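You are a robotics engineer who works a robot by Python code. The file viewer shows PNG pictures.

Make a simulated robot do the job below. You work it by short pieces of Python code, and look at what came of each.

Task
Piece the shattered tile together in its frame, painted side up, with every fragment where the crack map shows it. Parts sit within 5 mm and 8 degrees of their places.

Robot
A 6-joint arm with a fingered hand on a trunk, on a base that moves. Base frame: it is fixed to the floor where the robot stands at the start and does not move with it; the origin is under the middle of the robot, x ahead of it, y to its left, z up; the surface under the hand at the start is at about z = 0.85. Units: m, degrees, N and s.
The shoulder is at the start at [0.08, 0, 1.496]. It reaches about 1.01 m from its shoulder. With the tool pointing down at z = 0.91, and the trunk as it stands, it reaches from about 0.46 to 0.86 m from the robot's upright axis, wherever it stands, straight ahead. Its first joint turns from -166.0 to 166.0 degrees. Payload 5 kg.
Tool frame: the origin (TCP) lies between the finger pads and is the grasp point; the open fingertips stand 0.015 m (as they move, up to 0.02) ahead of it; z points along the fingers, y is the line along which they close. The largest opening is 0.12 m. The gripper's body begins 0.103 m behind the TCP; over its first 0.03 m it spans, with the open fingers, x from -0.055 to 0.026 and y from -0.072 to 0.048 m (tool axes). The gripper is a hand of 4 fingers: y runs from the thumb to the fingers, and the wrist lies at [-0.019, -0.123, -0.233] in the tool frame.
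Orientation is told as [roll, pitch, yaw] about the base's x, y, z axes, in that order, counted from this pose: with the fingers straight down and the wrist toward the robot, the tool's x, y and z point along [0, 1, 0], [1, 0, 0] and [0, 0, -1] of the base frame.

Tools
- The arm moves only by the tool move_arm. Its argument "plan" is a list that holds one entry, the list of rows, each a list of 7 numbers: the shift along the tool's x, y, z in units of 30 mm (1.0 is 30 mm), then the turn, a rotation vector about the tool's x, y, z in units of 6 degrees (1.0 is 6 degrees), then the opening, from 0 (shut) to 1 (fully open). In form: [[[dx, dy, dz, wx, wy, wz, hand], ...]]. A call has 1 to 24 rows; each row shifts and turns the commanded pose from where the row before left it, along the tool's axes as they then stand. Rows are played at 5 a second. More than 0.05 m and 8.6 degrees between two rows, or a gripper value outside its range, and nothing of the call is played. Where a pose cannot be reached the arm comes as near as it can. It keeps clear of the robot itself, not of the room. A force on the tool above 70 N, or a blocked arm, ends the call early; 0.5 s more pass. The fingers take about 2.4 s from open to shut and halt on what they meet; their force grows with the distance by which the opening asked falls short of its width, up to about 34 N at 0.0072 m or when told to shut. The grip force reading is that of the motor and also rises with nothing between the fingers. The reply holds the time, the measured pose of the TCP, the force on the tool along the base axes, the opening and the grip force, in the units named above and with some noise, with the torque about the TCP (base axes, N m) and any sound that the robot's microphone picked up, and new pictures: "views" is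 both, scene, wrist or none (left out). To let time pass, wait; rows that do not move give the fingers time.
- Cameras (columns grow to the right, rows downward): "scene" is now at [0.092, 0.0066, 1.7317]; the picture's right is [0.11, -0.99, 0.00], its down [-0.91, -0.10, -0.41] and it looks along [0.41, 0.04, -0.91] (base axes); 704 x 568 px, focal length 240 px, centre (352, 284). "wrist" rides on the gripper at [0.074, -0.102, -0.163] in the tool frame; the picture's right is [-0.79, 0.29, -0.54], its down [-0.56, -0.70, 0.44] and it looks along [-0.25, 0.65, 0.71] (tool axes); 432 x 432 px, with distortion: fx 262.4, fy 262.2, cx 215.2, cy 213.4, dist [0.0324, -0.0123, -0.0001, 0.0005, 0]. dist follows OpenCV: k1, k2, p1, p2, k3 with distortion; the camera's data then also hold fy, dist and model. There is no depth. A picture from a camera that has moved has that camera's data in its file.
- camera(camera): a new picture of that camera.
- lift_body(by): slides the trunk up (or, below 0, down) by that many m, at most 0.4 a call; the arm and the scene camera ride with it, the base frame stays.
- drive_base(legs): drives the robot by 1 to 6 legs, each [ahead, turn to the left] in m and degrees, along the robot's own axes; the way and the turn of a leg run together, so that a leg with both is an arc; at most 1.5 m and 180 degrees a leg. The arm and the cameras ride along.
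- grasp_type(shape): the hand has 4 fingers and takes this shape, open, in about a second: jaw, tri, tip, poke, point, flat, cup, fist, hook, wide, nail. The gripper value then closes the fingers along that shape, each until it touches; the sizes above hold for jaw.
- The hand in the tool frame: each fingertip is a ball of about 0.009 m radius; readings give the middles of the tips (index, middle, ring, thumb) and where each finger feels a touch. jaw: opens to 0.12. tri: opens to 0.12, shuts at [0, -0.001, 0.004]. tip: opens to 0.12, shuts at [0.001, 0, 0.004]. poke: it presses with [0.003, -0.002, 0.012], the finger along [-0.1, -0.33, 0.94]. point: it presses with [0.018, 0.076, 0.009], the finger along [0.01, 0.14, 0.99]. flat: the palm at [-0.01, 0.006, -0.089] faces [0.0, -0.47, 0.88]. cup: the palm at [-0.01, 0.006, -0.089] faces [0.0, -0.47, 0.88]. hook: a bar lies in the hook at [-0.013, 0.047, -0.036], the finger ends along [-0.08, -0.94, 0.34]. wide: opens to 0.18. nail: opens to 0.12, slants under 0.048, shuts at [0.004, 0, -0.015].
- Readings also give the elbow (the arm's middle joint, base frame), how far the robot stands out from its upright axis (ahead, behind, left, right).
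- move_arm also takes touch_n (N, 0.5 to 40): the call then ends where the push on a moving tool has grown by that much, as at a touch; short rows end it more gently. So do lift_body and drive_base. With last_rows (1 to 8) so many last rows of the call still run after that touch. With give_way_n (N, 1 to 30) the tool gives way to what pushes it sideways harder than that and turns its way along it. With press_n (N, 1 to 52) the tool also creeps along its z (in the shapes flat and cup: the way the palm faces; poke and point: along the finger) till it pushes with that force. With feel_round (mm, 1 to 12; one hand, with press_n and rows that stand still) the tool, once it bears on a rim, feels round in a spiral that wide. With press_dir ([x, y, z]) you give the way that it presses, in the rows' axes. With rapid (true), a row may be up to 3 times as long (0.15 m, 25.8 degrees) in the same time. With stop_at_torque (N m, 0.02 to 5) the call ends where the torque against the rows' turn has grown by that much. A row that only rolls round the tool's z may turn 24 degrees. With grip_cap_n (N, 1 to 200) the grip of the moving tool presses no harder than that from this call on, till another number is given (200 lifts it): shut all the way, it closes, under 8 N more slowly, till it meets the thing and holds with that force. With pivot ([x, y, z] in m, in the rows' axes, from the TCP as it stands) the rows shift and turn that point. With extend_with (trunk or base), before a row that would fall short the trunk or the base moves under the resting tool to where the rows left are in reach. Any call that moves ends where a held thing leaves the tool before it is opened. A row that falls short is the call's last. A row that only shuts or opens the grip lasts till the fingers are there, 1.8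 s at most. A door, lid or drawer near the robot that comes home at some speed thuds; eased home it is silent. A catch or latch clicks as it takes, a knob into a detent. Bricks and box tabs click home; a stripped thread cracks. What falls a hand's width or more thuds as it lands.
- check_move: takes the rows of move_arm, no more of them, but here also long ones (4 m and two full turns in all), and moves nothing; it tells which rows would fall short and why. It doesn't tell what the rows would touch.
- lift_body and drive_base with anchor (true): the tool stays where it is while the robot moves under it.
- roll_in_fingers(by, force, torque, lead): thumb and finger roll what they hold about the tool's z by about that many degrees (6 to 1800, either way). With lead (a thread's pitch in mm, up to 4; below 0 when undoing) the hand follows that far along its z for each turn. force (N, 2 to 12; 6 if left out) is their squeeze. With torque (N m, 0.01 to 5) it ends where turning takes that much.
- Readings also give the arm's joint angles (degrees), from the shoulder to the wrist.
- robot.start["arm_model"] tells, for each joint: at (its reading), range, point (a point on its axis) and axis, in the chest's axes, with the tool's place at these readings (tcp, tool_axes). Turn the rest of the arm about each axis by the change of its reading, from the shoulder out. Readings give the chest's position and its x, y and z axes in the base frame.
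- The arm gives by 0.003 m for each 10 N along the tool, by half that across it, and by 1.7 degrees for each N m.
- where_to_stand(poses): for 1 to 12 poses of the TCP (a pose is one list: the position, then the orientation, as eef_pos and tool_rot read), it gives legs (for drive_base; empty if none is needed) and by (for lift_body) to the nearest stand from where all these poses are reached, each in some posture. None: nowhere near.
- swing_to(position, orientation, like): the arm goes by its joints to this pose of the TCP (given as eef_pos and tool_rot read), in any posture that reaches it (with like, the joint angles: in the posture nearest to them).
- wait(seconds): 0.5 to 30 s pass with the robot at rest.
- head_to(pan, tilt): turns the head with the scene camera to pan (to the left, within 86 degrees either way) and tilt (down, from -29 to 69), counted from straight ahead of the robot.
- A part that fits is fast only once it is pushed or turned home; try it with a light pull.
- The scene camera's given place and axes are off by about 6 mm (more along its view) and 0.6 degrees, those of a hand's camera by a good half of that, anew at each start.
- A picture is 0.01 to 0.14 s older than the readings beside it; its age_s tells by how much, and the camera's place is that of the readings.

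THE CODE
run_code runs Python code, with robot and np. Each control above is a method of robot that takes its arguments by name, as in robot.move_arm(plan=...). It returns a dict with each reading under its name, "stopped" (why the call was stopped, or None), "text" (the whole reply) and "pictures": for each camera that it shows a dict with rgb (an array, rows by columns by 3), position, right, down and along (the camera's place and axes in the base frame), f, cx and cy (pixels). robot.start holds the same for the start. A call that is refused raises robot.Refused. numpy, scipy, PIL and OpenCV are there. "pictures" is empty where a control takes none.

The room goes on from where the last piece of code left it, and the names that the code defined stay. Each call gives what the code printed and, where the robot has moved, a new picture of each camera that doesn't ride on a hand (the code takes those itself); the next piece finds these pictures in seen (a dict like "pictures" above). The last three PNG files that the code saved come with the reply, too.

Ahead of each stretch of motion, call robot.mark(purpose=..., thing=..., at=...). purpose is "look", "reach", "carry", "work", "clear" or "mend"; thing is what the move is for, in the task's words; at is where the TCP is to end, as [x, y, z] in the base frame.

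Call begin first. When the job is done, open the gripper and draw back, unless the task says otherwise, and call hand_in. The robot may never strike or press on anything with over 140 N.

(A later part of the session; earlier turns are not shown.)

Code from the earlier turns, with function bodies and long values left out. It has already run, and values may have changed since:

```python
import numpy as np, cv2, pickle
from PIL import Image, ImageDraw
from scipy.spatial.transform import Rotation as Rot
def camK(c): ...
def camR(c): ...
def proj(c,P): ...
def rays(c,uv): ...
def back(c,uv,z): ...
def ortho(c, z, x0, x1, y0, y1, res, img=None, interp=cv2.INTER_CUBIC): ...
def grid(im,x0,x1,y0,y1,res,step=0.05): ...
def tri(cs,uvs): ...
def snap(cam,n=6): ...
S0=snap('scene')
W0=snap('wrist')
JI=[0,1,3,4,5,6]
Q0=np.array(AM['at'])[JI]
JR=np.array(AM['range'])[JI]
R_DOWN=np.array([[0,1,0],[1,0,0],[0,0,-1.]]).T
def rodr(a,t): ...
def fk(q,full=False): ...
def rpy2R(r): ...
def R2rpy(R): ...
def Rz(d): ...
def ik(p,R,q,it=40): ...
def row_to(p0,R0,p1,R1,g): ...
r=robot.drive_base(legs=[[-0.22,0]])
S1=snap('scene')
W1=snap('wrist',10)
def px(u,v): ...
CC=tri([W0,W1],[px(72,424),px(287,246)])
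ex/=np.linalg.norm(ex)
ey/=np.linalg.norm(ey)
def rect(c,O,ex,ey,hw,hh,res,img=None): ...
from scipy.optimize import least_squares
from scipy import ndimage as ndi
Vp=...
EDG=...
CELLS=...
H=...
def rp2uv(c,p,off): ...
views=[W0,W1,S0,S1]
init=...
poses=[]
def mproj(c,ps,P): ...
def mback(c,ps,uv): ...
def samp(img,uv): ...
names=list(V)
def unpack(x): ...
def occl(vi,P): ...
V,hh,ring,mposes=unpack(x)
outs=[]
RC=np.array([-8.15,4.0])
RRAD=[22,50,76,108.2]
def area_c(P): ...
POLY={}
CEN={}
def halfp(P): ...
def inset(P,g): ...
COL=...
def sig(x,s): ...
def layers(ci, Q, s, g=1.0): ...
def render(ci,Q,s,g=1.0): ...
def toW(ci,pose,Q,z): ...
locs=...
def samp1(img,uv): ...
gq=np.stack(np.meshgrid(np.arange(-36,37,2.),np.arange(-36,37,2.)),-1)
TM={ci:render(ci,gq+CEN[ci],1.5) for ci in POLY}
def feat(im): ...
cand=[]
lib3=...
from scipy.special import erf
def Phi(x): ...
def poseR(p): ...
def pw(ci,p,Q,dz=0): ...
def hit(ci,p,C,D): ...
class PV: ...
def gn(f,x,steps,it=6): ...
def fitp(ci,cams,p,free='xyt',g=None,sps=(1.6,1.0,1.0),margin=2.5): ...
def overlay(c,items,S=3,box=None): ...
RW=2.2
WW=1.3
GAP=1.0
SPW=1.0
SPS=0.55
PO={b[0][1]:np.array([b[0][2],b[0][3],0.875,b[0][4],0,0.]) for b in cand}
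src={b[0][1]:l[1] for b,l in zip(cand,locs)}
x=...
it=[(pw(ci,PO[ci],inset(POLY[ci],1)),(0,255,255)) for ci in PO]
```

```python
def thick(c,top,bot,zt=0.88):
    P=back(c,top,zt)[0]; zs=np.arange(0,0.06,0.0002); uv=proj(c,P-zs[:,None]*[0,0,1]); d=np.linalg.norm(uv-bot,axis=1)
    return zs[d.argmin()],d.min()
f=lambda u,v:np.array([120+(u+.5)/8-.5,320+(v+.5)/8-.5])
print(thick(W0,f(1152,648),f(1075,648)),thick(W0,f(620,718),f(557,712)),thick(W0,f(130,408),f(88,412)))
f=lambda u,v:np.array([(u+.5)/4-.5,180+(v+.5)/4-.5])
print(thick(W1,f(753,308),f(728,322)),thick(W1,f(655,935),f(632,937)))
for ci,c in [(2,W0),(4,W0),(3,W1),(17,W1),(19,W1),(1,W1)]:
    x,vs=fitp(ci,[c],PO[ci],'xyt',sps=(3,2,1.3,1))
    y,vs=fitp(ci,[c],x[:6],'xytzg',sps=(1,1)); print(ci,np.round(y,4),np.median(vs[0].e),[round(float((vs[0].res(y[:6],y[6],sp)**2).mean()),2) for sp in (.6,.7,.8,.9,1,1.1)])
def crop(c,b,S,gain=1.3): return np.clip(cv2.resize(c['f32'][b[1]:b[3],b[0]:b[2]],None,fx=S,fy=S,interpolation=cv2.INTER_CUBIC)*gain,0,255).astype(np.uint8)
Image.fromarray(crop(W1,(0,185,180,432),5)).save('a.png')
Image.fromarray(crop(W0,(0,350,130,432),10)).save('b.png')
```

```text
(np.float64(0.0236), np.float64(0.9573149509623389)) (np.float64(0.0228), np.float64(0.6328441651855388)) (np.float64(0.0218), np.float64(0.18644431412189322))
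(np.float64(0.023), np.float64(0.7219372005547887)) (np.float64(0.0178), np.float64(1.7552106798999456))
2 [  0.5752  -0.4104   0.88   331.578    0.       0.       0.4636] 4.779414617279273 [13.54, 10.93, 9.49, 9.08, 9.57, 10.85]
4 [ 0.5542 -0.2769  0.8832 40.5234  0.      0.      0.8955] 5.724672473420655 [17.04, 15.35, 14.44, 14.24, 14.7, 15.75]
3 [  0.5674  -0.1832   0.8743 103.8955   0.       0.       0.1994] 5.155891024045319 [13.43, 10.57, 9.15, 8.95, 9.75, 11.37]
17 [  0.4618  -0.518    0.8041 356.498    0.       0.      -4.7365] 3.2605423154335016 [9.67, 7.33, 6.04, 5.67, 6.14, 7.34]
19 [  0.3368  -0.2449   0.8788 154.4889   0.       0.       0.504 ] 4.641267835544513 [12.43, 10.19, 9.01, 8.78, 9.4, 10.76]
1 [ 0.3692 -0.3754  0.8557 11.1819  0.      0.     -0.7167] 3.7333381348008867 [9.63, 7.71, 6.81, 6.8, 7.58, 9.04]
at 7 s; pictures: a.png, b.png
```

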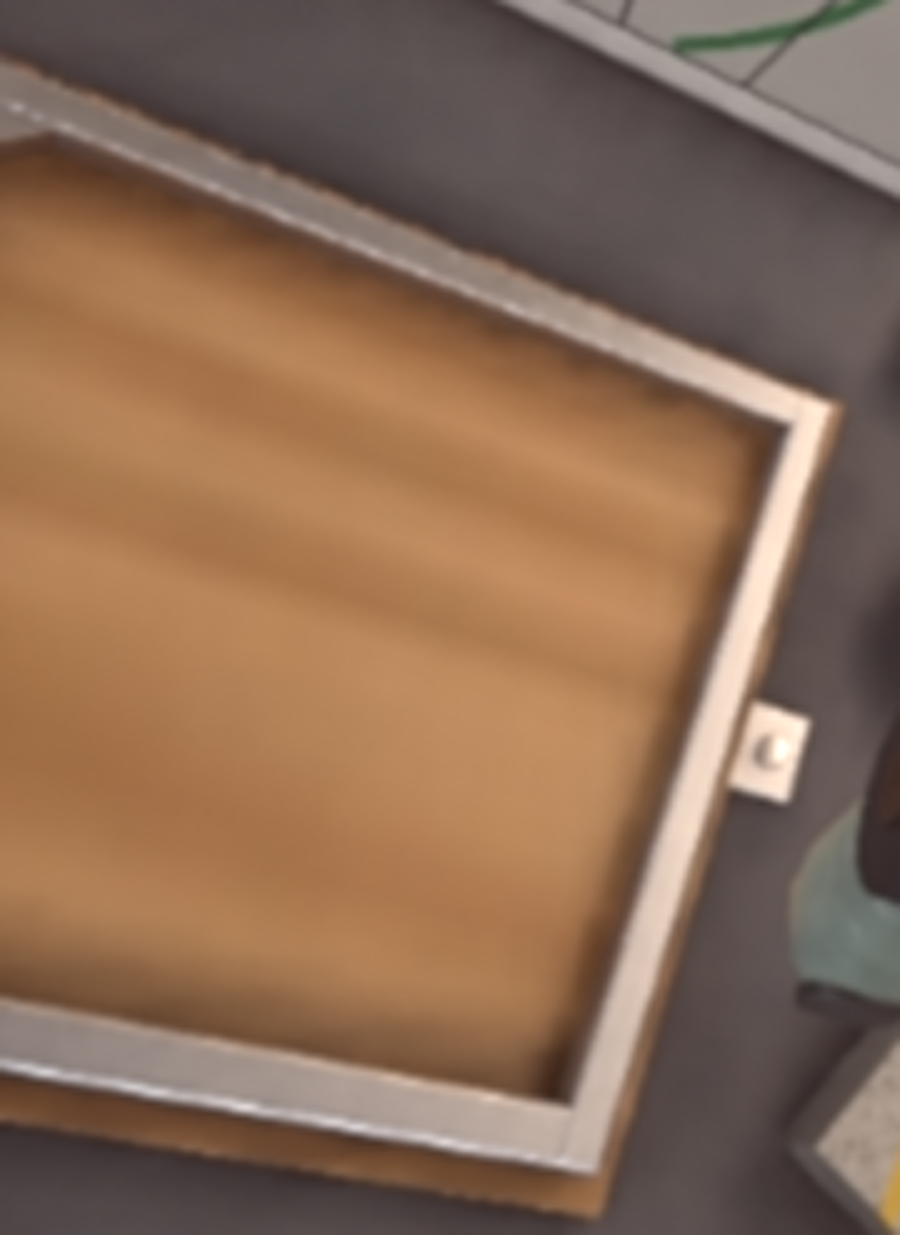

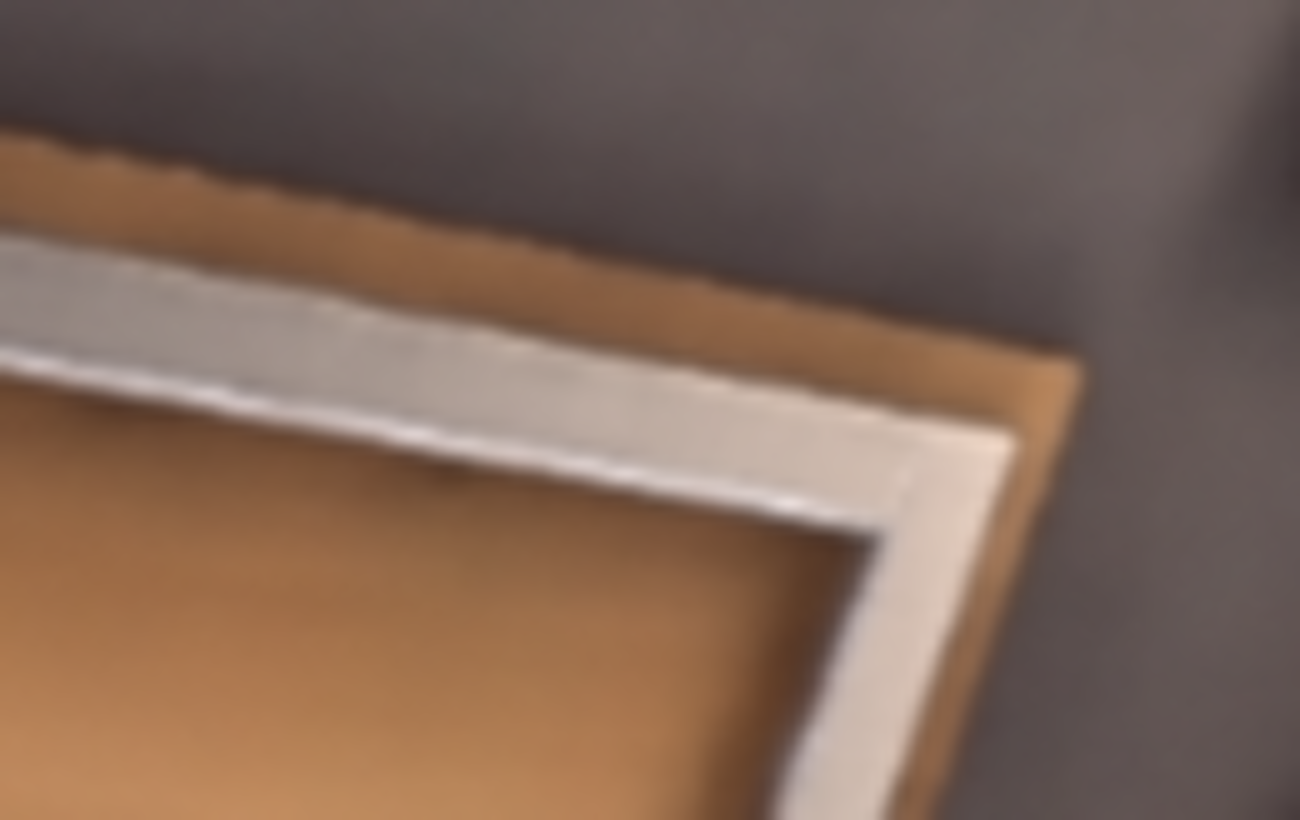

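```python
f5=lambda u,v:np.array([(u+.5)/5-.5,185+(v+.5)/5-.5]); f10=lambda u,v:np.array([(u+.5)/10-.5,350+(v+.5)/10-.5])
print('inner corner',tri([W0,W1],[f10(880,540),f5(792,425)]),'outer',tri([W0,W1],[f10(1018,437),f5(833,405)]),'board',tri([W0,W1],[f10(1085,362),f5(846,408)]))
for z in (0.86,0.865,0.87,0.875):
    P=back(W1,[f5(792,425),f5(572,1105),f5(55,132)],z); print(z,np.round(P[:,:2],4).tolist(),np.linalg.norm(P[0]-P[1]),np.linalg.norm(P[0]-P[2]),np.degrees(np.arctan2(*(P[0]-P[1])[[1,0]])))
def pinches(ci,maxhalf=17):
    P=inset(POLY[ci],0.8); N,d=halfp(P); n=len(P); out=[]
    for i in range(n):
        for j in range(i+1,n):
            al=np.degrees(np.arccos(np.clip(-N[i]@N[j],-1,1)))
            if al>2*maxhalf+2: continue
            ax0=(N[j]-N[i]); ax0/=np.linalg.norm(ax0)
            for da in np.arange(-12,12.1,2):
                ax=Rz(da)[:2,:2]@ax0; dev=max(np.degrees(np.arccos(min(1,ax@N[j]))),np.degrees(np.arccos(min(1,-ax@N[i]))))
                if dev>maxhalf: continue
                pr=np.array([-ax[1],ax[0]])
                for off in np.arange(-8,8.1,1):
                    c=CEN[ci]+off*pr; B=[];mg=[]
                    for e in (i,j):
                        t=(d[e]+9-N[e]@c)/(N[e]@ax); b=c+t*ax; B.append(b)
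                        tt=P[(e+1)%n]-P[e]; l=np.linalg.norm(tt); s=(b-P[e])@tt/l; mg.append(min(s,l-s))
                    if min(mg)<4: continue
                    cost=(dev/10)**2+(off/5)**2+(max(0,9-min(mg))/3)**2
                    out.append(dict(e=(i,j),ax=ax,ang=np.degrees(np.arctan2(ax[1],ax[0])),B=np.array(B),w=np.linalg.norm(B[1]-B[0])-18,dev=dev,off=off,mg=min(mg),cost=cost,da=da))
    return out
def nb(ci,e):
    P=POLY[ci]; N,d=halfp(P); m=(P[e]+P[(e+1)%len(P)])/2+N[e]
    for cj in POLY:
        Nj,dj=halfp(POLY[cj])
        if (Nj@m-dj).max()<0: return cj
    return 0
PIN={ci:pinches(ci) for ci in POLY}
for ci in POLY:
    s=''
    for e in sorted(set(p['e'] for p in PIN[ci])):
        b=min([p for p in PIN[ci] if p['e']==e],key=lambda p:p['cost'])
        s+=' | nb%d,%d yaw%.0f w%.0f dev%.0f off%.0f mg%.0f c%.1f'%(nb(ci,e[0]),nb(ci,e[1]),(b['ang']-81.5+90)%180-90,b['w'],b['dev'],b['off'],b['mg'],b['cost'])
    print(ci,s)
last=r
p0=np.array(r['eef_pos']); R0=rpy2R(r['tool_rot'])
for dz in (0.06,0,-0.1):
  for yaw in (0,45,-45,90,-90):
    lo=None
    for rr in np.arange(0.5,0.28,-0.02):
        t=robot.check_move(plan=[[row_to(p0,R0,[rr-0.185,0,0.875-dz],Rz(yaw)@R_DOWN,1)]])['text']
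        if not t.startswith('every'): break
        lo=rr
    if lo: 
        q=Q0
        for yy in np.linspace(0,yaw,5): q,ok=ik(np.array([lo,0,0.875-dz-1.496]),Rz(yy)@R_DOWN,q)
        print(dz,yaw,round(lo,2),np.round(q),ok,t[:80])
    else: print(dz,yaw,t[:100])
```

```text
inner corner (array([ 0.4862809 , -0.123043  ,  0.87813983]), [0.0007769291479377269, 0.0007769291479378102]) outer (array([ 0.49954473, -0.13212578,  0.87868332]), [0.0007220621878738339, 0.0007220621878737587]) board (array([ 0.50963394, -0.14011956,  0.86197511]), [0.0001252517601150667, 0.00012525176011511354])
0.86 [[0.4949, -0.1261], [0.3103, -0.1561], [0.4582, 0.096]] 0.18697403639959354 0.22516035962685554 9.220790273793751
0.865 [[0.4925, -0.1251], [0.3102, -0.1547], [0.4562, 0.0944]] 0.1847197075305365 0.22244562174854768 9.22079027379375
0.87 [[0.4901, -0.124], [0.31, -0.1532], [0.4543, 0.0928]] 0.1824653786614794 0.21973088387023976 9.220790273793755
0.875 [[0.4877, -0.1229], [0.3098, -0.1518], [0.4523, 0.0912]] 0.18021104979242225 0.2170161459919319 9.220790273793753
1  | nb0,2 yaw-78 w54 dev17 off-7 mg6 c5.8 | nb6,0 yaw10 w37 dev6 off-2 mg8 c0.7 | nb2,0 yaw69 w42 dev16 off-7 mg7 c5.0
2  | nb6,3 yaw-60 w51 dev12 off-4 mg7 c2.5 | nb7,0 yaw4 w56 dev5 off0 mg16 c0.2 | nb3,1 yaw-84 w49 dev11 off-2 mg8 c1.5
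3  | nb8,0 yaw7 w48 dev2 off0 mg16 c0.0 | nb4,2 yaw-85 w46 dev12 off0 mg19 c1.5
4  | nb9,0 yaw12 w62 dev3 off0 mg11 c0.1 | nb5,3 yaw86 w42 dev3 off0 mg24 c0.1
5  | nb10,0 yaw8 w75 dev0 off0 mg10 c0.0 | nb0,4 yaw-86 w45 dev5 off0 mg25 c0.2
6  | nb11,1 yaw8 w38 dev7 off0 mg16 c0.5 | nb7,0 yaw84 w55 dev14 off3 mg8 c2.6 | nb2,0 yaw-67 w58 dev15 off-5 mg7 c3.5
7  | nb11,8 yaw-67 w50 dev8 off-4 mg7 c1.6 | nb12,2 yaw-5 w43 dev4 off0 mg10 c0.2 | nb13,6 yaw58 w46 dev11 off1 mg9 c1.3
8  | nb13,4 yaw-37 w51 dev13 off-6 mg7 c3.3 | nb13,3 yaw-10 w46 dev15 off5 mg8 c3.3 | nb14,3 yaw17 w46 dev12 off-2 mg8 c1.7 | nb14,2 yaw44 w50 dev16 off8 mg6 c6.0 | nb9,2 yaw68 w54 dev12 off-5 mg7 c2.7 | nb9,7 yaw-88 w53 dev13 off1 mg8 c1.8 | nb4,7 yaw-58 w52 dev17 off-6 mg7 c4.8
9  | nb14,5 yaw-37 w50 dev6 off0 mg11 c0.4 | nb15,4 yaw11 w54 dev4 off0 mg7 c0.8 | nb10,8 yaw76 w46 dev4 off0 mg12 c0.1
10  | nb16,5 yaw10 w55 dev2 off0 mg9 c0.1 | nb0,9 yaw85 w45 dev13 off0 mg17 c1.7
11  | nb17,6 yaw5 w46 dev4 off0 mg14 c0.2 | nb12,0 yaw83 w47 dev15 off0 mg11 c2.4 | nb7,0 yaw-66 w50 dev15 off-5 mg7 c3.9
12  | nb17,7 yaw-24 w42 dev15 off3 mg8 c2.6 | nb18,11 yaw51 w39 dev17 off2 mg8 c3.1
13  | nb18,8 yaw-21 w46 dev4 off-1 mg9 c0.2 | nb19,7 yaw44 w44 dev3 off2 mg8 c0.3 | nb14,12 yaw-80 w40 dev5 off0 mg11 c0.2
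14  | nb19,9 yaw-30 w41 dev13 off-2 mg9 c1.9 | nb15,8 yaw42 w44 dev14 off-2 mg8 c2.2
15  | nb19,16 yaw-84 w44 dev11 off-3 mg8 c1.8 | nb0,9 yaw4 w60 dev5 off-1 mg7 c0.7 | nb16,14 yaw71 w44 dev15 off-4 mg7 c3.1
16  | nb0,10 yaw10 w45 dev2 off0 mg16 c0.0 | nb0,15 yaw-88 w43 dev7 off0 mg18 c0.4
17  | nb0,11 yaw9 w53 dev0 off0 mg10 c0.0 | nb18,0 yaw-84 w52 dev3 off0 mg9 c0.1
18  | nb0,13 yaw-6 w44 dev15 off-7 mg7 c4.7 | nb0,12 yaw21 w43 dev13 off0 mg9 c1.6 | nb19,17 yaw-84 w47 dev3 off0 mg13 c0.1
19  | nb0,14 yaw-4 w45 dev13 off0 mg9 c1.6 | nb0,13 yaw25 w46 dev16 off6 mg7 c4.7 | nb15,18 yaw-77 w48 dev4 off0 mg14 c0.2
0.06 0 0.46 [  4. -17. 105.   3. -52.  -6.] True would fall short: row 1 (row 1: the arm would meet the robot's body; short by 0.
0.06 45 0.4 [ 22. -16. 104.  35. -76. -72.] True would fall short: row 1 (row 1: the arm would meet the robot's body; short by 0.
0.06 -45 0.44 [-16. -15. 104. -34. -72.  67.] True would fall short: row 1 (row 1: the arm would meet the robot's body; short by 0.
0.06 90 0.3 [  27.  -15.  104.   34. -105. -113.] True every row is in reach
fingertips at the last pose, as now bent (base frame): [[0
0.06 -90 0.34 [ -27.  -15.  104.  -34. -105.  113.] True would fall short: row 1 (row 1: the arm would meet the robot's body; short by 0.
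0 0 0.48 [  4. -14. 114.   3. -62.  -4.] True would fall short: row 1 (row 1: the arm would meet the robot's body; short by 0.
0 45 0.4 [ 22. -16. 115.  34. -84. -66.] True would fall short: row 1 (row 1: the arm would meet the robot's body; short by 0.
0 -45 0.44 [-16. -16. 115. -32. -80.  61.] True would fall short: row 1 (row 1: the arm would meet the robot's body; short by 0.
0 90 0.3 [  27.  -16.  115.   36. -113. -107.] True every row is in reach
fingertips at the last pose, as now bent (base frame): [[0
0 -90 0.34 [ -27.  -16.  114.  -36. -113.  107.] True would fall short: row 1 (row 1: the arm would meet the robot's body; short by 0.
-0.1 0 0.46 [  4. -14. 131.   3. -79.  -4.] True would fall short: row 1 (row 1: the arm would meet the robot's body; short by 0.
-0.1 45 0.38 [ 24. -16. 132.  35. -99. -58.] True would fall short: row 1 (row 1: the arm would meet the robot's body; short by 0.
-0.1 -45 0.42 [-17. -16. 132. -32. -96.  53.] True would fall short: row 1 (row 1: the arm would meet the robot's body; short by 0.
-0.1 90 would fall short: row 1 (row 1: joint 5 at its end (1 is at the shoulder); short by 0.016 m and 8.0 
-0.1 -90 would fall short: row 1 (row 1: joint 5 at its end (1 is at the shoulder); short by 0.018 m and 9.0
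at 7 s; pictures: scene
```

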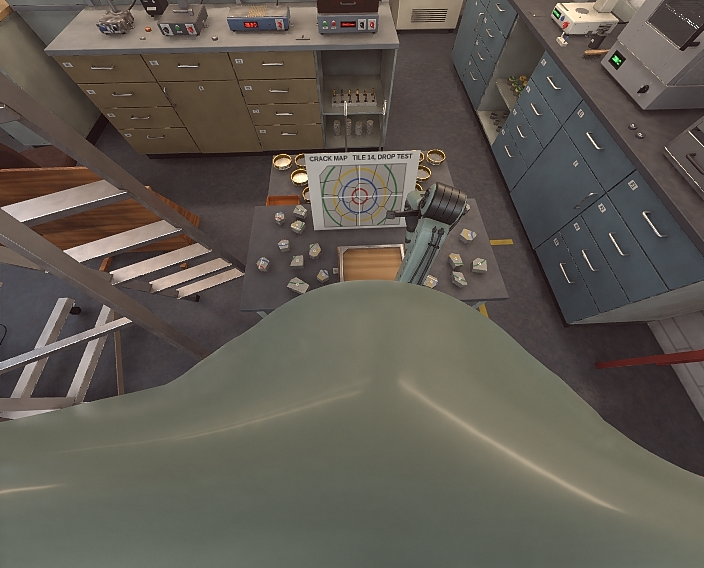

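```python
lib4=r'''
_p,_R,_ps,_ax=fk(np.zeros(6),True)
RT0=_R; AX0=_ax; WOFF=_R.T@(_ps[4]-_p); SH=_ps[1].copy()
_e=_ps[2]-SH; _w=_ps[4]-_ps[2]
L1=np.hypot(_e[0],_e[2]); L2=np.hypot(_w[0],_w[2]); A1=np.arctan2(_e[0],-_e[2]); A2=np.arctan2(_w[0],-_w[2])
BW=np.c_[np.cross(AX0[4],AX0[3]),AX0[4],AX0[3]]
def aik(p,R,flip=False):
    w=p+R@WOFF-SH; az=np.arctan2(w[1],w[0]); rr=np.hypot(w[0],w[1]); D=np.hypot(rr,w[2])
    c=(D*D-L1*L1-L2*L2)/(2*L1*L2)
    if abs(c)>1: return None
    el=np.arccos(c); a1=np.arctan2(rr,-w[2])-np.arctan2(L2*np.sin(el),L1+L2*c)
    q2=a1-A1; q4=a1+el-A2-q2; q1=-az
    R3=rodr(AX0[0],q1)@rodr(AX0[1],q2+q4); M=BW.T@R3.T@R@RT0.T@BW
    b=-np.arccos(np.clip(M[2,2],-1,1)); sg=-1
    if flip: b=-b; sg=1
    a=np.arctan2(sg*M[1,2],sg*M[0,2]); g=np.arctan2(sg*M[2,1],-sg*M[2,0])
    return np.degrees([q1,q2,q4,a,b,g])
QLO=JR[:,0]+3; QHI=JR[:,1]-3; QLO[1]=-14.5; QLO[2]=20; QLO[4]=-113; QHI[4]=113
def st_ik(st,p,R):
    Rb=Rz(st[2]); return aik(Rb.T@(np.array(p)-[st[0],st[1],1.496+st[3]]),Rb.T@R)
def qmargin(q): return -99 if q is None else min((q-QLO).min(),(QHI-q).min())
def toolR(yaw,tilt=0): return Rz(yaw)@R_DOWN@rodr([0,1,0],np.radians(tilt))
HS=np.array([[0,-.04,-.02,.014],[0,.04,-.02,.014],[-.015,.04,-.06,.04],[0,-.045,-.06,.025],[-.015,-.01,-.12,.06],[-.019,-.06,-.16,.055],[-.019,-.09,-.19,.06],[-.019,-.123,-.233,.085],[.074,-.102,-.163,.03],[.04,-.1,-.19,.02]])
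def board_dist(P):
    q=(P-BO)@BAX; return np.linalg.norm(np.maximum(0,np.maximum(q-BHI,BLO-q)),axis=-1)
def clearance(st,p,R,q=None):
    q=st_ik(st,p,R) if q is None else q
    d=(board_dist(HS[:,:3]@R.T+p)-HS[:,3]).min()
    if q is None: return d,1
    ps=fk(q,True)[2]@Rz(st[2]).T+[st[0],st[1],1.496+st[3]]
    F=np.linspace(ps[2],ps[4],6); d=min(d,(board_dist(F)-0.07).min())
    return d,ps[2][2]-0.085-0.88
'''
open('lib4.py','w').write(lib4); exec(lib4)
print(np.round(AX0,3),WOFF,np.round(aik(*fk(Q0)),2),np.round(aik(*fk([10,5,80,50,-70,100])),2))
# board box from the map fit in W1
Rm=cv2.Rodrigues(mposes[1][:3])[0]; Rw=camR(W1).T@Rm; tw=camR(W1).T@mposes[1][3:]
Rm0=cv2.Rodrigues(mposes[0][:3])[0]; tw0=camR(W0).T@mposes[0][3:]
dP=W1['position']-W0['position']; sc=(dP@(tw0-tw))/((tw0-tw)@(tw0-tw)); BO=W1['position']+sc*tw; BAX=Rw
print('scale',sc,BO,np.round(Rw,3),'resid',dP-sc*(tw0-tw))
cb=mback(W1,mposes[1],[px(690,232),px(457,537)])*sc; print(cb)
BHI=np.array([cb[0,0],cb[0,1],0.003]); BLO=np.array([-cb[0,0],cb[1,1]-0.02,-0.02])
print(BO+BAX@[BHI[0],BHI[1],0],BO+BAX@[BHI[0],BLO[1],0],BO+BAX@[BLO[0],BLO[1],0])
FR=np.array([0.0,0.0,-80.8]); 
c_=back(W1,[f5(792,425)],0.871)[0][:2]; FR[:2]=c_-Rz(FR[2])[:2,:2]@[0.121,0.091]; print(FR)
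def tgt(ci,z=0.885): return np.r_[FR[:2]+Rz(FR[2])[:2,:2]@CEN[ci]/1000,z,FR[2],0,0]
PE={ci:PO[ci].copy() for ci in PO}
for ci in PE:
    if src[ci] is not W1 and PE[ci][1]<0: PE[ci][1]+=0.009
def grasp_pose(ci,pose,pin,flip,tilt):
    p=pw(ci,pose,pin['B'].mean(0)); yaw=pose[3]+pin['ang']+180*flip
    return p,(yaw+180)%360-180
def options(ci,st,tilts=(0,),pins=None):
    out=[]
    for pin in pins or BEST[ci]:
        for flip in (0,1):
            p0,y0=grasp_pose(ci,PE[ci],pin,flip,0); p1,y1=grasp_pose(ci,tgt(ci),pin,flip,0)
            for tl in tilts:
                m=min(qmargin(st_ik(st,p+[0,0,dz],toolR(y,tl))) for p,y in((p0,y0),(p1,y1)) for dz in (0,0.05))
                if m<0: continue
                cl=[clearance(st,p,toolR(y,tl)) for p,y in((p0,y0),(p1,y1))]; cb_=min(c[0] for c in cl); ce=min(c[1] for c in cl)
                if cb_<0.01 or ce<0.02: continue
                out.append(dict(pin=pin,flip=flip,tilt=tl,y0=y0,y1=y1,m=m,cb=cb_,cost=pin['cost']+(tl/12)**2))
    return sorted(out,key=lambda o:o['cost'])
BEST={}
for ci in POLY:
    BEST[ci]=[]
    for key in sorted(set((p['e'],p['da']) for p in PIN[ci] if p['da']%4==0)):
        b=min([p for p in PIN[ci] if (p['e'],p['da'])==key],key=lambda p:p['cost'])
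        if b['cost']<4: BEST[ci].append(b)
sts=[(x_,0,0,dz) for x_ in (-0.185,-0.1,-0.02) for dz in (0.06,0,-0.06,-0.13)]
print(sts)
for ci in POLY:
    s=''
    for st in sts:
        o=options(ci,st)
        s+='|%-15s'%('%.1f %d>%d'%(o[0]['cost'],o[0]['y0'],o[0]['y1']) if o else '')
    print('%2d'%ci,s)
```

```text
[[ 0.  0. -1.]
 [-0. -1.  0.]
 [-0. -1.  0.]
 [ 0.  0. -1.]
 [-0. -1. -0.]
 [ 0.  0. -1.]] [-0.01950782 -0.12287011 -0.2330148 ] [  19.14   16.15  122.51   11.68 -102.95  -12.82] [ 10.01   5.    79.99  50.   -70.    99.98]
scale 0.0013508483638264071 [0.63146796 0.05196718 0.98000208] [[ 0.159  0.424 -0.892]
 [-0.987  0.066 -0.145]
 [-0.003  0.903  0.429]] resid [-2.03645914e-06  1.49097840e-03 -1.47164172e-03]
[[ 0.2096451   0.16316509]
 [ 0.20801427 -0.13292434]]
[ 0.73397674 -0.14429919  1.12678552] [ 0.60005792 -0.16503406  0.84121882] [0.53329792 0.24890532 0.8424705 ]
[ 3.80446140e-01 -1.88800735e-02 -8.08000000e+01]
[(-0.185, 0, 0, 0.06), (-0.185, 0, 0, 0), (-0.185, 0, 0, -0.06), (-0.185, 0, 0, -0.13), (-0.1, 0, 0, 0.06), (-0.1, 0, 0, 0), (-0.1, 0, 0, -0.06), (-0.1, 0, 0, -0.13), (-0.02, 0, 0, 0.06), (-0.02, 0, 0, 0), (-0.02, 0, 0, -0.06), (-0.02, 0, 0, -0.13)]
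 1 |               |               |               |               |               |               |               |               |               |               |               |               
 2 |               |               |               |2.5 -6>-59     |               |1.5 -29>-82    |2.5 -6>-59     |               |1.5 -29>-82    |2.5 -6>-59     |2.5 -6>-59     |               
 3 |               |1.5 -79>95     |1.5 -79>95     |               |1.5 -79>95     |2.7 -83>91     |               |               |1.5 -79>95     |1.5 100>-84    |               |               
 4 |               |               |0.1 27>-93     |               |0.1 27>-93     |0.1 27>-93     |2.3 39>-81     |               |0.1 27>-93     |0.5 31>-89     |               |               
 5 |0.8 153>-89    |0.2 -22>94     |1.6 -30>86     |               |0.2 -22>94     |1.6 -30>86     |               |               |1.6 -30>86     |               |               |               
 6 |2.6 9>-95      |3.5 36>-68     |3.5 36>-68     |               |3.5 36>-68     |3.5 36>-68     |               |               |2.6 -170>84    |3.5 36>-68     |               |               
 7 |1.6 12>113     |1.3 -42>58     |1.3 -42>58     |               |1.3 -42>58     |1.3 -42>58     |1.3 -42>58     |               |1.3 -42>58     |1.3 -42>58     |               |               
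 8 |               |               |               |               |               |               |               |               |               |               |               |               
 9 |               |               |               |               |               |               |               |               |               |               |               |               
10 |               |               |               |               |               |               |               |               |               |               |               |               
11 |               |               |               |               |               |               |               |               |               |               |               |               
12 |2.6 -16>-23    |2.6 -16>-23    |2.6 -16>-23    |               |3.1 57>51      |3.1 57>51      |3.1 57>51      |               |               |               |               |               
13 |               |               |               |               |               |               |               |               |               |               |               |               
14 |2.2 4>43       |2.2 4>43       |1.9 -67>-29    |               |2.2 4>43       |2.2 4>43       |2.2 4>43       |               |               |               |               |               
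15 |1.8 -73>97     |1.8 106>-82    |1.8 106>-82    |               |1.8 106>-82    |1.8 106>-82    |2.4 110>-78    |               |               |               |               |               
16 |0.0 12>10      |0.0 12>10      |0.0 12>10      |               |0.0 12>10      |0.0 12>10      |0.0 12>10      |               |               |               |               |               
17 |               |1.9 1>-75      |               |               |0.6 -2>-79     |               |               |               |               |               |               |               
18 |0.1 9>-83      |0.1 9>-83      |               |               |0.1 9>-83      |1.2 17>-75     |               |               |               |               |               |               
19 |0.2 -19>103    |1.6 -126>-3    |               |               |               |               |               |               |               |               |               |
at 7 s; pictures: none, as the robot has not moved
```

```python
import time; t0=time.time()
xs=[-0.185,-0.14,-0.1,-0.06,-0.02,0.01]; dzs=[0.06,0,-0.06,-0.12,-0.18]
def feas(st,p,y,tl):
    R=toolR(y,tl)
    if min(qmargin(st_ik(st,p+[0,0,dz],R)) for dz in (0,0.045))<0: return False
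    c=clearance(st,p,R); return c[0]>0.008 and c[1]>0.02
TAB={}
for ci in POLY:
    TAB[ci]=[]
    for pin in BEST[ci]:
        for flip in (0,1):
            p0,y0=grasp_pose(ci,PE[ci],pin,flip,0); p1,y1=grasp_pose(ci,tgt(ci),pin,flip,0)
            for tl in (0,10,-10,20,-20):
                A=np.array([[feas((x_,0,0,dz),p0,y0,tl) for dz in dzs] for x_ in xs])
                if not A.any(): continue
                B=np.array([[feas((x_,0,0,dz),p1,y1,tl) for dz in dzs] for x_ in xs])
                if B.any(): TAB[ci].append(dict(pin=pin,flip=flip,tilt=tl,y0=y0,y1=y1,A=A,B=B,cost=pin['cost']+(tl/14)**2))
    TAB[ci].sort(key=lambda o:o['cost'])
print(time.time()-t0)
for ci in POLY:
    print('---',ci); seen_=set(); n=0
    for o in TAB[ci]:
        same=tuple((o['A'].any(1)&o['B'].any(1)).tolist()); key=(o['pin']['e'],o['flip'],same)
        if key in seen_: continue
        seen_.add(key); n+=1
        if n>6: break
        s=' '.join(''.join('#' if a and b else 'p' if a else 'q' if b else '.' for a,b in zip(ra,rb)) for ra,rb in zip(o['A'],o['B']))
        print('c%.1f nb%s dev%2.0f tl%3d %4d>%4d  %s'%(o['cost'],[nb(ci,e) for e in o['pin']['e']],o['pin']['dev'],o['tilt'],o['y0'],o['y1'],s))
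```

```text
45.447309732437134
--- 1
c1.3 nb[6, 0] dev 8 tl-10  101>   8  qqq.. qqq.. qqq.. #qq.. ..... .....
c1.9 nb[6, 0] dev12 tl-10   97>   4  qq#.. qqq.. qqq.. #qq.. ..q.. .....
c2.8 nb[6, 0] dev 8 tl-20  101>   8  qqq.. q#q.. qqq.. #qq.. ..q.. .....
c2.9 nb[6, 0] dev16 tl-10   93>   0  qq#.. q#q.. qqq.. #qq.. ..q.. .....
c4.5 nb[6, 0] dev16 tl-20   93>   0  qq#q. q#q.. #qq.. #qq.. qqq.. .....
--- 2
c0.2 nb[7, 0] dev 5 tl  0   57>   4  qqq.. qqq.. qqq.. qqq.. ....p ...pp
c0.8 nb[7, 0] dev 5 tl-10   57>   4  qqq.. qqq.. qqq.. qqqpp ..ppp ..ppp
c1.3 nb[7, 0] dev 9 tl-10   53>   0  qqq.. qqq.. qqq.p qqqpp ..ppp .pppp
c1.5 nb[3, 1] dev11 tl  0  -29> -82  qqqpp q#ppp q#ppp ##ppp #ppp. #ppp.
c2.0 nb[3, 1] dev11 tl-10  -29> -82  qq.pp qpppp qpppp #pppp pppp. pppp.
c2.3 nb[7, 0] dev 5 tl-20   57>   4  qqq.. qqq.p qqqpp qq#pp .pppp .pppp
--- 3
c1.5 nb[4, 2] dev12 tl  0  -79>  95  q##pp ##ppp ##pp. #ppp. #ppp. #ppp.
c1.5 nb[4, 2] dev12 tl  0  100> -84  qqq.. qqq.. qq... qq... q#... #q...
c2.0 nb[4, 2] dev12 tl 10  -79>  95  .#ppp ##pp. #ppp. #ppp. ppp.. ppp..
c2.0 nb[4, 2] dev12 tl-10  100> -84  qq... qq... q.p.. qpp.. #p... #....
c2.7 nb[4, 2] dev16 tl  0   96> -88  qqq.. qq... qq... qqp.. qp... #....
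c2.7 nb[4, 2] dev16 tl  0  -75>  99  .#ppp ##ppp #ppp. #ppp. #ppp. ppp..
--- 4
c0.1 nb[5, 3] dev 3 tl  0   27> -93  qq#pp q#ppp ##ppp ##ppp ##pp. #ppp.
c1.0 nb[5, 3] dev 7 tl-10   23> -97  q#ppp #pppp #ppp. #ppp. pppp. pppp.
c1.7 nb[5, 3] dev11 tl 10   35> -85  qqqq. qqq#p qq#pp q##pp ###p. ###p.
c2.1 nb[5, 3] dev 3 tl-20   27> -93  .#ppp #ppp. #ppp. pppp. pppp. ppp..
c2.5 nb[5, 3] dev 7 tl 20   31> -89  qqqq. qqq.p qqqpp qq#pp q##p. .ppp.
c2.8 nb[5, 3] dev15 tl 10 -140>  98  ..... ...p. q.p.. .pp.. pp... pp...
--- 5
c0.2 nb[0, 4] dev 5 tl  0  -22>  94  p#p.. ##p.. #pp.. #pp.. pp... pp...
c0.2 nb[0, 4] dev 5 tl  0  157> -85  #qqq. qqq.. qqq.. qqq.. qqq.. qqq..
c0.7 nb[0, 4] dev 5 tl 10  -22>  94  ppp.. p#p.. #pp.. ..p.. ..... .....
c0.7 nb[0, 4] dev 5 tl-10  -22>  94  ###.. ##p.. ##... #p... #.... #....
c0.7 nb[0, 4] dev 5 tl-10  157> -85  #qq.. #q... #q... #q... #q... #q...
c0.8 nb[0, 4] dev 9 tl  0  -26>  90  p##.. ##p.. #pp.. #p... #p... p....
--- 6
c2.6 nb[7, 0] dev14 tl  0 -170>  84  qqq.. qqq.. qqq.. qq... #q... #q...
c2.6 nb[7, 0] dev14 tl  0    9> -95  #pppp #ppp. pppp. pppp. pppp. pppp.
c3.1 nb[7, 0] dev14 tl 10    9> -95  q#ppp #pppp #pppp #ppp. pppp. pppp.
c3.1 nb[7, 0] dev14 tl-10    9> -95  #ppp. pppp. pppp. pppp. pppp. ppp..
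c3.5 nb[2, 0] dev13 tl  0 -143> 111  qq.p. q.p.. qp... #p... #p... #p...
c3.5 nb[2, 0] dev13 tl  0   36> -68  q##pp q##pp ##ppp ##pp. ##p.. #pp..
--- 7
c1.3 nb[13, 6] dev11 tl  0  -42>  58  q###. ###.. ###.. ##q.. ##q.. p....
c1.6 nb[11, 8] dev 8 tl  0 -167> -66  qqq.. qqq.. qqq.. qq... qq... p....
c1.6 nb[11, 8] dev 8 tl  0   12> 113  #ppp. #ppp. pppp. ppp.. ppp.. ppp..
c1.8 nb[13, 6] dev11 tl 10  -42>  58  ####p ###p. ###.. ###.. ##q.. ##...
c1.8 nb[13, 6] dev11 tl-10  -42>  58  qq#.. q##.. ##q.. ##q.. p.... p....
c1.8 nb[13, 6] dev11 tl 10  137>-121  q..p. ..p.. .pp.. ppp.. ppp.. ppp..
--- 8
c1.7 nb[14, 3] dev12 tl  0  -23>  17  qqq.. qqq.. qqq.. qqq.p ..ppp ..ppp
c2.2 nb[14, 3] dev12 tl-10  -23>  17  qqq.. qqq.. qqq.. ...pp ..ppp .pppp
c3.1 nb[14, 3] dev16 tl 10  -19>  21  qqq.. qqq.. qqq.. qqq.p ..qpp ..ppp
c3.2 nb[9, 2] dev12 tl-10   27>  68  qqqq. qqq.. qqq.. qqq.. qqq.p qqqpp
c3.3 nb[13, 3] dev15 tl  0  -50>  -9  qqq.. qqq.. qqq.. ....p ..ppp .pppp
c3.3 nb[13, 4] dev13 tl  0  -77> -36  qqq.. qqq.. qqq.. ..q.. ...pp ..ppp
--- 9
c0.1 nb[10, 8] dev 4 tl  0   66>-103  qq... q.... q.... q.... q.... q...p
c0.6 nb[10, 8] dev 4 tl-10   66>-103  q.... q.... ..... ..... ...pp ..ppp
c1.9 nb[10, 8] dev12 tl-10   74> -95  q.... q.... q.... q.... q...p ...pp
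c3.2 nb[10, 8] dev16 tl-10   78> -91  qq... q.... q.... q.... q...p q..pp
c4.8 nb[10, 8] dev16 tl 20 -101>  88  .q... q...p ..ppp .pppp ppppp pppp.
--- 10
c2.2 nb[0, 9] dev13 tl-10  -27>  86  qq... qq..p q..pp q.ppp qpppp #pppp
c3.8 nb[0, 9] dev13 tl-20  -27>  86  qqq.. qqq.. qq..p qq.pp q.ppp qpppp
--- 11
c4.4 nb[7, 0] dev15 tl 10  -94> 114  q.... ..... ..... ..p.. .p... .....
c4.4 nb[7, 0] dev15 tl-10   85> -65  qqppp q#ppp #pppp #ppp. #ppp. pppp.
c6.0 nb[7, 0] dev15 tl-20   85> -65  qpppp #pppp pppp. pppp. pppp. ppp..
--- 12
c2.6 nb[17, 7] dev15 tl  0  -16> -23  ###.. ###.. ppp.. ..... ..... .....
c3.1 nb[17, 7] dev15 tl 10  -16> -23  ###.. ppp.. ..... ..... ..... .....
c3.1 nb[17, 7] dev15 tl-10  -16> -23  ###.. ###.. ###.. ppp.. ..p.. .....
c3.1 nb[18, 11] dev17 tl  0   57>  51  ###.. ###.. ###.. ..q.. ..... .....
c3.6 nb[18, 11] dev17 tl 10   57>  51  ###.. ###.. ###.. ###.. ..... .....
c3.6 nb[18, 11] dev17 tl-10   57>  51  ###.. ###.. ..q.. ..... ..... .....
--- 13
c0.7 nb[14, 12] dev 5 tl 10  -80> 100  q.... ..... ..... ....p ...p. ..p..
c2.2 nb[14, 12] dev 5 tl-20   99> -79  q...p q.ppp .pppp ppppp pppp. pppp.
c2.8 nb[14, 12] dev 9 tl-20   95> -83  q...p ..ppp .pppp ppppp pppp. pppp.
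--- 14
c1.9 nb[19, 9] dev13 tl  0  -67> -29  qq#p. q##.. .p... pp... p.... p....
c2.2 nb[15, 8] dev14 tl  0    4>  43  ###p. ###p. ###p. ###p. ppp.. ppp..
c2.4 nb[19, 9] dev13 tl-10  -67> -29  qqq.. qqq.. qqq.. .p... p.... p....
c2.7 nb[15, 8] dev14 tl 10    4>  43  ####. ###p. ###p. ###.. ###.. ##p..
c2.7 nb[15, 8] dev14 tl-10    4>  43  ###pp ###p. ###p. pppp. pppp. ppp..
c4.0 nb[19, 9] dev13 tl 20  -67> -29  q##pp pppp. pppp. ppp.. pp... pp...
--- 15
c1.8 nb[19, 16] dev11 tl  0  106> -82  q##p. ###p. ##p.. ppp.. ppp.. ppp..
c1.8 nb[19, 16] dev11 tl  0  -73>  97  #pp.. pp... pp... p.... p.... .....
c2.3 nb[19, 16] dev11 tl-10  106> -82  ##ppp ##pp. ##pp. #ppp. ppp.. ppp..
c2.3 nb[19, 16] dev11 tl-10  -73>  97  qp... #p... #.... p.... ..... .....
c2.9 nb[19, 16] dev15 tl 10  110> -78  qq#.. q##.. pp... pp... pp... pp...
c2.9 nb[19, 16] dev15 tl-10  -69> 101  qp... #p... p.... p.... ..... .....
--- 16
c0.0 nb[0, 10] dev 2 tl  0   12>  10  ###.. ###.. ###.. ppp.. ppp.. ppp..
c0.4 nb[0, 15] dev 7 tl  0   94>  92  #ppp. pppp. pppp. ppp.. ppp.. ppp..
c0.4 nb[0, 15] dev 7 tl  0  -85> -87  qqq.. #qq.. qqq.. qqq.. ..... .....
c0.5 nb[0, 10] dev 2 tl 10   12>  10  ###.. ###.. ###.. ###.. ppp.. .....
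c0.5 nb[0, 10] dev 2 tl-10   12>  10  ###p. ###.. ppp.. ppp.. ppp.. ppp..
c0.8 nb[0, 10] dev 6 tl 10   16>  14  ###.. ###.. ###.. ###.. pp#.. .....
--- 17
c0.1 nb[18, 0] dev 3 tl  0   -6> -83  qpppp #pppp #pppp pppp. pppp. pppp.
c0.4 nb[18, 0] dev 7 tl  0  -10> -87  qpppp #pppp pppp. pppp. pppp. pppp.
c0.6 nb[18, 0] dev 3 tl 10  173>  96  q.... q.... q.... ..... ..... .p...
c0.6 nb[18, 0] dev 7 tl  0   -2> -79  qpppp #pppp #pppp #ppp. pppp. pppp.
c1.0 nb[18, 0] dev 7 tl 10  169>  92  q.... q.... q.... q.... q.... qp...
c1.1 nb[18, 0] dev11 tl  0  -14> -91  qpppp ppppp pppp. pppp. pppp. pppp.
--- 18
c0.1 nb[19, 17] dev 3 tl  0    9> -83  ##pp. #ppp. #ppp. #pp.. ppp.. ppp..
c0.5 nb[19, 17] dev 7 tl  0   13> -79  ##pp. ##pp. #ppp. ppp.. ppp.. ppp..
c0.6 nb[19, 17] dev 3 tl-10    9> -83  #ppp. #ppp. ppp.. ppp.. ppp.. ppp..
c1.0 nb[19, 17] dev 7 tl-10    5> -87  #ppp. pppp. ppp.. ppp.. ppp.. ppp..
c1.0 nb[19, 17] dev 7 tl 10 -166> 100  q.... ..... ..... p.... ..... .....
c2.1 nb[0, 12] dev13 tl-10  115>  21  qqq.. ..... ..... p.... ..... .....
--- 19
c0.2 nb[15, 18] dev 4 tl  0  -19> 103  #pp.. ppp.. ppp.. ppp.. ..p.. .....
c0.7 nb[15, 18] dev 4 tl-10  -19> 103  #pp.. #pp.. #pp.. ppp.. ..... .....
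c1.2 nb[15, 18] dev 8 tl-10  -15> 107  #pp.. #pp.. ppp.. ppp.. ..... .....
c1.2 nb[15, 18] dev 8 tl-10  -23>  99  #pp.. #pp.. #pp.. #pp.. ..... .....
c1.6 nb[0, 14] dev13 tl  0 -126>  -3  ##q.. pp... p.... p.... pp... pp...
c3.5 nb[0, 14] dev17 tl 10 -122>   0  ###.. pp#.. ppp.. ppp.. ppp.. ppp..
at 7 s; pictures: none, as the robot has not moved
```

```python
lib5=r'''
class S: pass
def upd(r,trust=0.25):
    S.r=r; p=np.array(r['eef_pos']); R=rpy2R(r['tool_rot'])
    if r['stopped'] or trust>=1: S.p,S.R=p,R
    else:
        S.dev=p-S.p; S.drot=np.degrees(Rot.from_matrix(R@S.R.T).as_rotvec())
        S.p=S.p+trust*(p-S.p); S.R=Rot.from_rotvec(np.radians(S.drot)*trust).as_matrix()@S.R
    S.q=np.array(r['joint angles'])[JI]
    h=r['robot x, y, heading']; ch=r['chest position']; ca=r['chest axes']
    S.st=(ch[0],ch[1],np.degrees(np.arctan2(ca[0][1],ca[0][0])),ch[2]-1.496)
    LOG.append(dict(r={k:v for k,v in r.items() if k!='pictures'},p=S.p.copy(),R=S.R.copy()))
def brief(r):
    ks=['t','eef_pos','tool_rot','contact_force','moment','finger_gap','finger_force','joint angles']
    print({k:r[k] for k in ks}, 'STOPPED: '+str(r['stopped']) if r['stopped'] else '')
    std=ks+['shape','fingertips','elbow','trunk travel left (down, up)','robot x, y, heading','stands out','chest position','chest axes','head pan, tilt','stops so far']
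    for l in r['text'].split('\n'):
        if l.split(':')[0] not in std: print('   ',l)
def yawtilt(R):
    y=np.degrees(np.arctan2(R[1,1],R[0,1])); M=(Rz(y)@R_DOWN).T@R
    return y,np.degrees(np.arctan2(M[0,2],M[2,2]))
def sstep(t): t=np.clip(t,0,1); return t*t*(3-2*t)
def sample_path(F,vp=0.042,vr=7.8,ease=2.0,nmin=2):
    # F(s)->(p,R,g), s in 0..1; even speed with soft start and end
    ss=np.linspace(0,1,241); X=[F(s) for s in ss]
    c=[0]+[max(np.linalg.norm(b[0]-a[0])/(vp(ss[i]) if callable(vp) else vp),np.degrees(Rot.from_matrix(a[1].T@b[1]).magnitude())/vr,1e-7) for i,(a,b) in enumerate(zip(X[:-1],X[1:]))]
    c=np.cumsum(c); n=max(nmin,int(np.ceil(c[-1]+ease)))
    w=np.minimum(1,np.minimum(np.arange(n)+.75,n-np.arange(n)-.25)/max(ease,.75)); w=np.cumsum(w)/w.sum()
    return [F(float(np.interp(u*c[-1],c,ss))) for u in w]
def rows_of(path):
    p,R=S.p,S.R; rows=[]
    for p1,R1,g in path: rows.append(row_to(p,R,p1,R1,float(np.clip(g,0,1)))); p,R=p1,R1
    return rows
def audit(path,st=None):
    st=S.st if st is None else st; qs=[st_ik(st,p,R) for p,R,g in path]
    m=min(qmargin(q) for q in qs); cl=[clearance(st,p,R) for p,R,g in path]
    dq=max([np.abs(a-b).max() for a,b in zip(qs[:-1],qs[1:]) if a is not None and b is not None]+[0])
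    return dict(n=len(path),margin=round(float(m),1),board=round(float(min(c[0] for c in cl)),3),elbow=round(float(min(c[1] for c in cl)),3),dq=round(float(dq)))
def play(path,check=True,quiet=False,**kw):
    while path:
        k=len(path) if len(path)<=24 else (len(path)+1)//2
        part,path=path[:k],path[k:]; rows=rows_of(part)
        if check:
            t=robot.check_move(plan=[rows])['text']
            if not t.startswith('every'): raise RuntimeError(t)
        r=robot.move_arm(plan=[rows],views='none',**kw); S.p,S.R,S.g=part[-1]; upd(r)
        if r['stopped']: break
    if not quiet or r['stopped']: brief(r)
    return r
def bez(P,s):
    P=np.array(P,float)
    while len(P)>1: P=P[:-1]*(1-s)+P[1:]*s
    return P[0]
def curve(ctrl,yaw1,tilt1,g1,s0=0.,s1=1.,gs=(0,1),yaw0=None):
    p0=S.p.copy(); y0,t0=yawtilt(S.R); g0=S.g
    if yaw0 is not None: y0=yaw0+(y0-yaw0+180)%360-180
    E=Rot.from_matrix(S.R@toolR(y0,t0).T).as_rotvec(); P=[p0]+list(ctrl)
    def F(s):
        u=np.clip((s-s0)/(s1-s0),0,1)
        if s0>0 or s1<1: u=0.6*u+0.4*sstep(u)
        return bez(P,s),Rot.from_rotvec(E*(1-s)).as_matrix()@toolR(y0+(yaw1-y0)*u,t0+(tilt1-t0)*u),g0+(g1-g0)*np.clip((s-gs[0])/(gs[1]-gs[0]),0,1)
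    return F
def wsnap(n=10,tag=''):
    c=snap('wrist',n); c['tp']=S.p.copy(); c['tR']=S.R.copy(); c['r']=LOG[-1]['r']; c['tag']=tag; c['g']=S.g
    c['raw']={k:c[k].copy() for k in ('position','right','down','along')}; c['state']=dict(STATE); c['id']=len(WV)
    WV.append(c); return c
def save(im,name='a.png'): Image.fromarray(im).save(name)
def big(c,S_=2.4,gain=1.25): return np.clip(cv2.resize(c['f32'],None,fx=S_,fy=S_,interpolation=cv2.INTER_CUBIC)*gain,0,255).astype(np.uint8)
'''
open('lib5.py','w').write(lib5); exec(lib5)
LOG=[];WV=[];STATE={ci:'table' for ci in POLY}
upd(last,1); S.g=1.0
pin16=min([p for p in PIN[16] if sorted(nb(16,e) for e in p['e'])==[0,10]],key=lambda p:p['cost'])
pg,yg=grasp_pose(16,PE[16],pin16,0,0)
if abs(yg)>90: pg,yg=grasp_pose(16,PE[16],pin16,1,0)
print(pg,yg,pin16['w'])
hov=pg+[-0.01,0,0.085]
robot.mark(purpose='reach',thing='fragment 16 (near right corner of the tile)',at=pg.tolist())
r=robot.grasp_type(shape='tip'); upd(r); print(r['text'])
path=sample_path(curve([[0.37,0.1,1.05]],yg/2,0,0.8))
print(audit(path)); r=play(path); print(r['fingertips'],S.dev,S.drot)
c=wsnap(tag='over frame'); save(big(c))
```

```text
[0.37152435 0.28316806 0.875     ] 12.370716057551363 45.30371809248268
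t: 7.9
eef_pos: [0.3995, -0.1118, 1.1115]
tool_rot: [0.1, 0.1, 0.0]
contact_force: [-0.2, -0.5, 0.7]
moment: [-0.02, -0.01, 0.01]
finger_gap: 0.1163
finger_force: 0.1
shape: tip
fingertips: [[0.0005, 0.0631, 0.0048], [-0.0123, -0.0038, -0.0497], [-0.0328, -0.0087, -0.063], [-0.0002, -0.0701, 0.0029]]
joint angles: [19.1, 16.1, 0.0, 122.5, 11.7, -102.9, -12.8]
elbow: [0.0374, -0.0507, 1.1131]
trunk travel left (down, up): [-0.775, 0.065]
robot x, y, heading: [-0.1828, -0.0004, -0.2]
stands out: [0.66, 0.296, 0.338, 0.338]
chest position: [-0.1852, -0.0001, 1.4947]
chest axes: [[1.0, 0.0016, 0.0001], [-0.0016, 1.0, 0.0001], [-0.0001, -0.0001, 1.0]]
head pan, tilt: [6.2, 65.7]
stops so far: 1
{'n': 8, 'margin': 10.4, 'board': 0.204, 'elbow': 0.128, 'dq': 5}
{'t': 10.1, 'eef_pos': [0.3696, 0.0982, 1.0493], 'tool_rot': [-0.2, -0.1, 6.1], 'contact_force': [0.2, 0.3, 1.1], 'moment': [-0.04, 0.03, 0.01], 'finger_gap': 0.0976, 'finger_force': 0.0, 'joint angles': [-10.6, 5.1, 0.0, 124.9, -2.9, -93.0, 3.3]} 
    joints allow a turn about the tool's z of: [60.0, -80.0]
[[0.0001, 0.0569, 0.0048], [-0.0116, -0.0039, -0.0561], [-0.0331, -0.0079, -0.065], [-0.0009, -0.0564, 0.0045]] [-0.0004 -0.0018 -0.0007] [-0.18815121 -0.1208267  -0.08553245]
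at 10 s; pictures: scene, a.png
```

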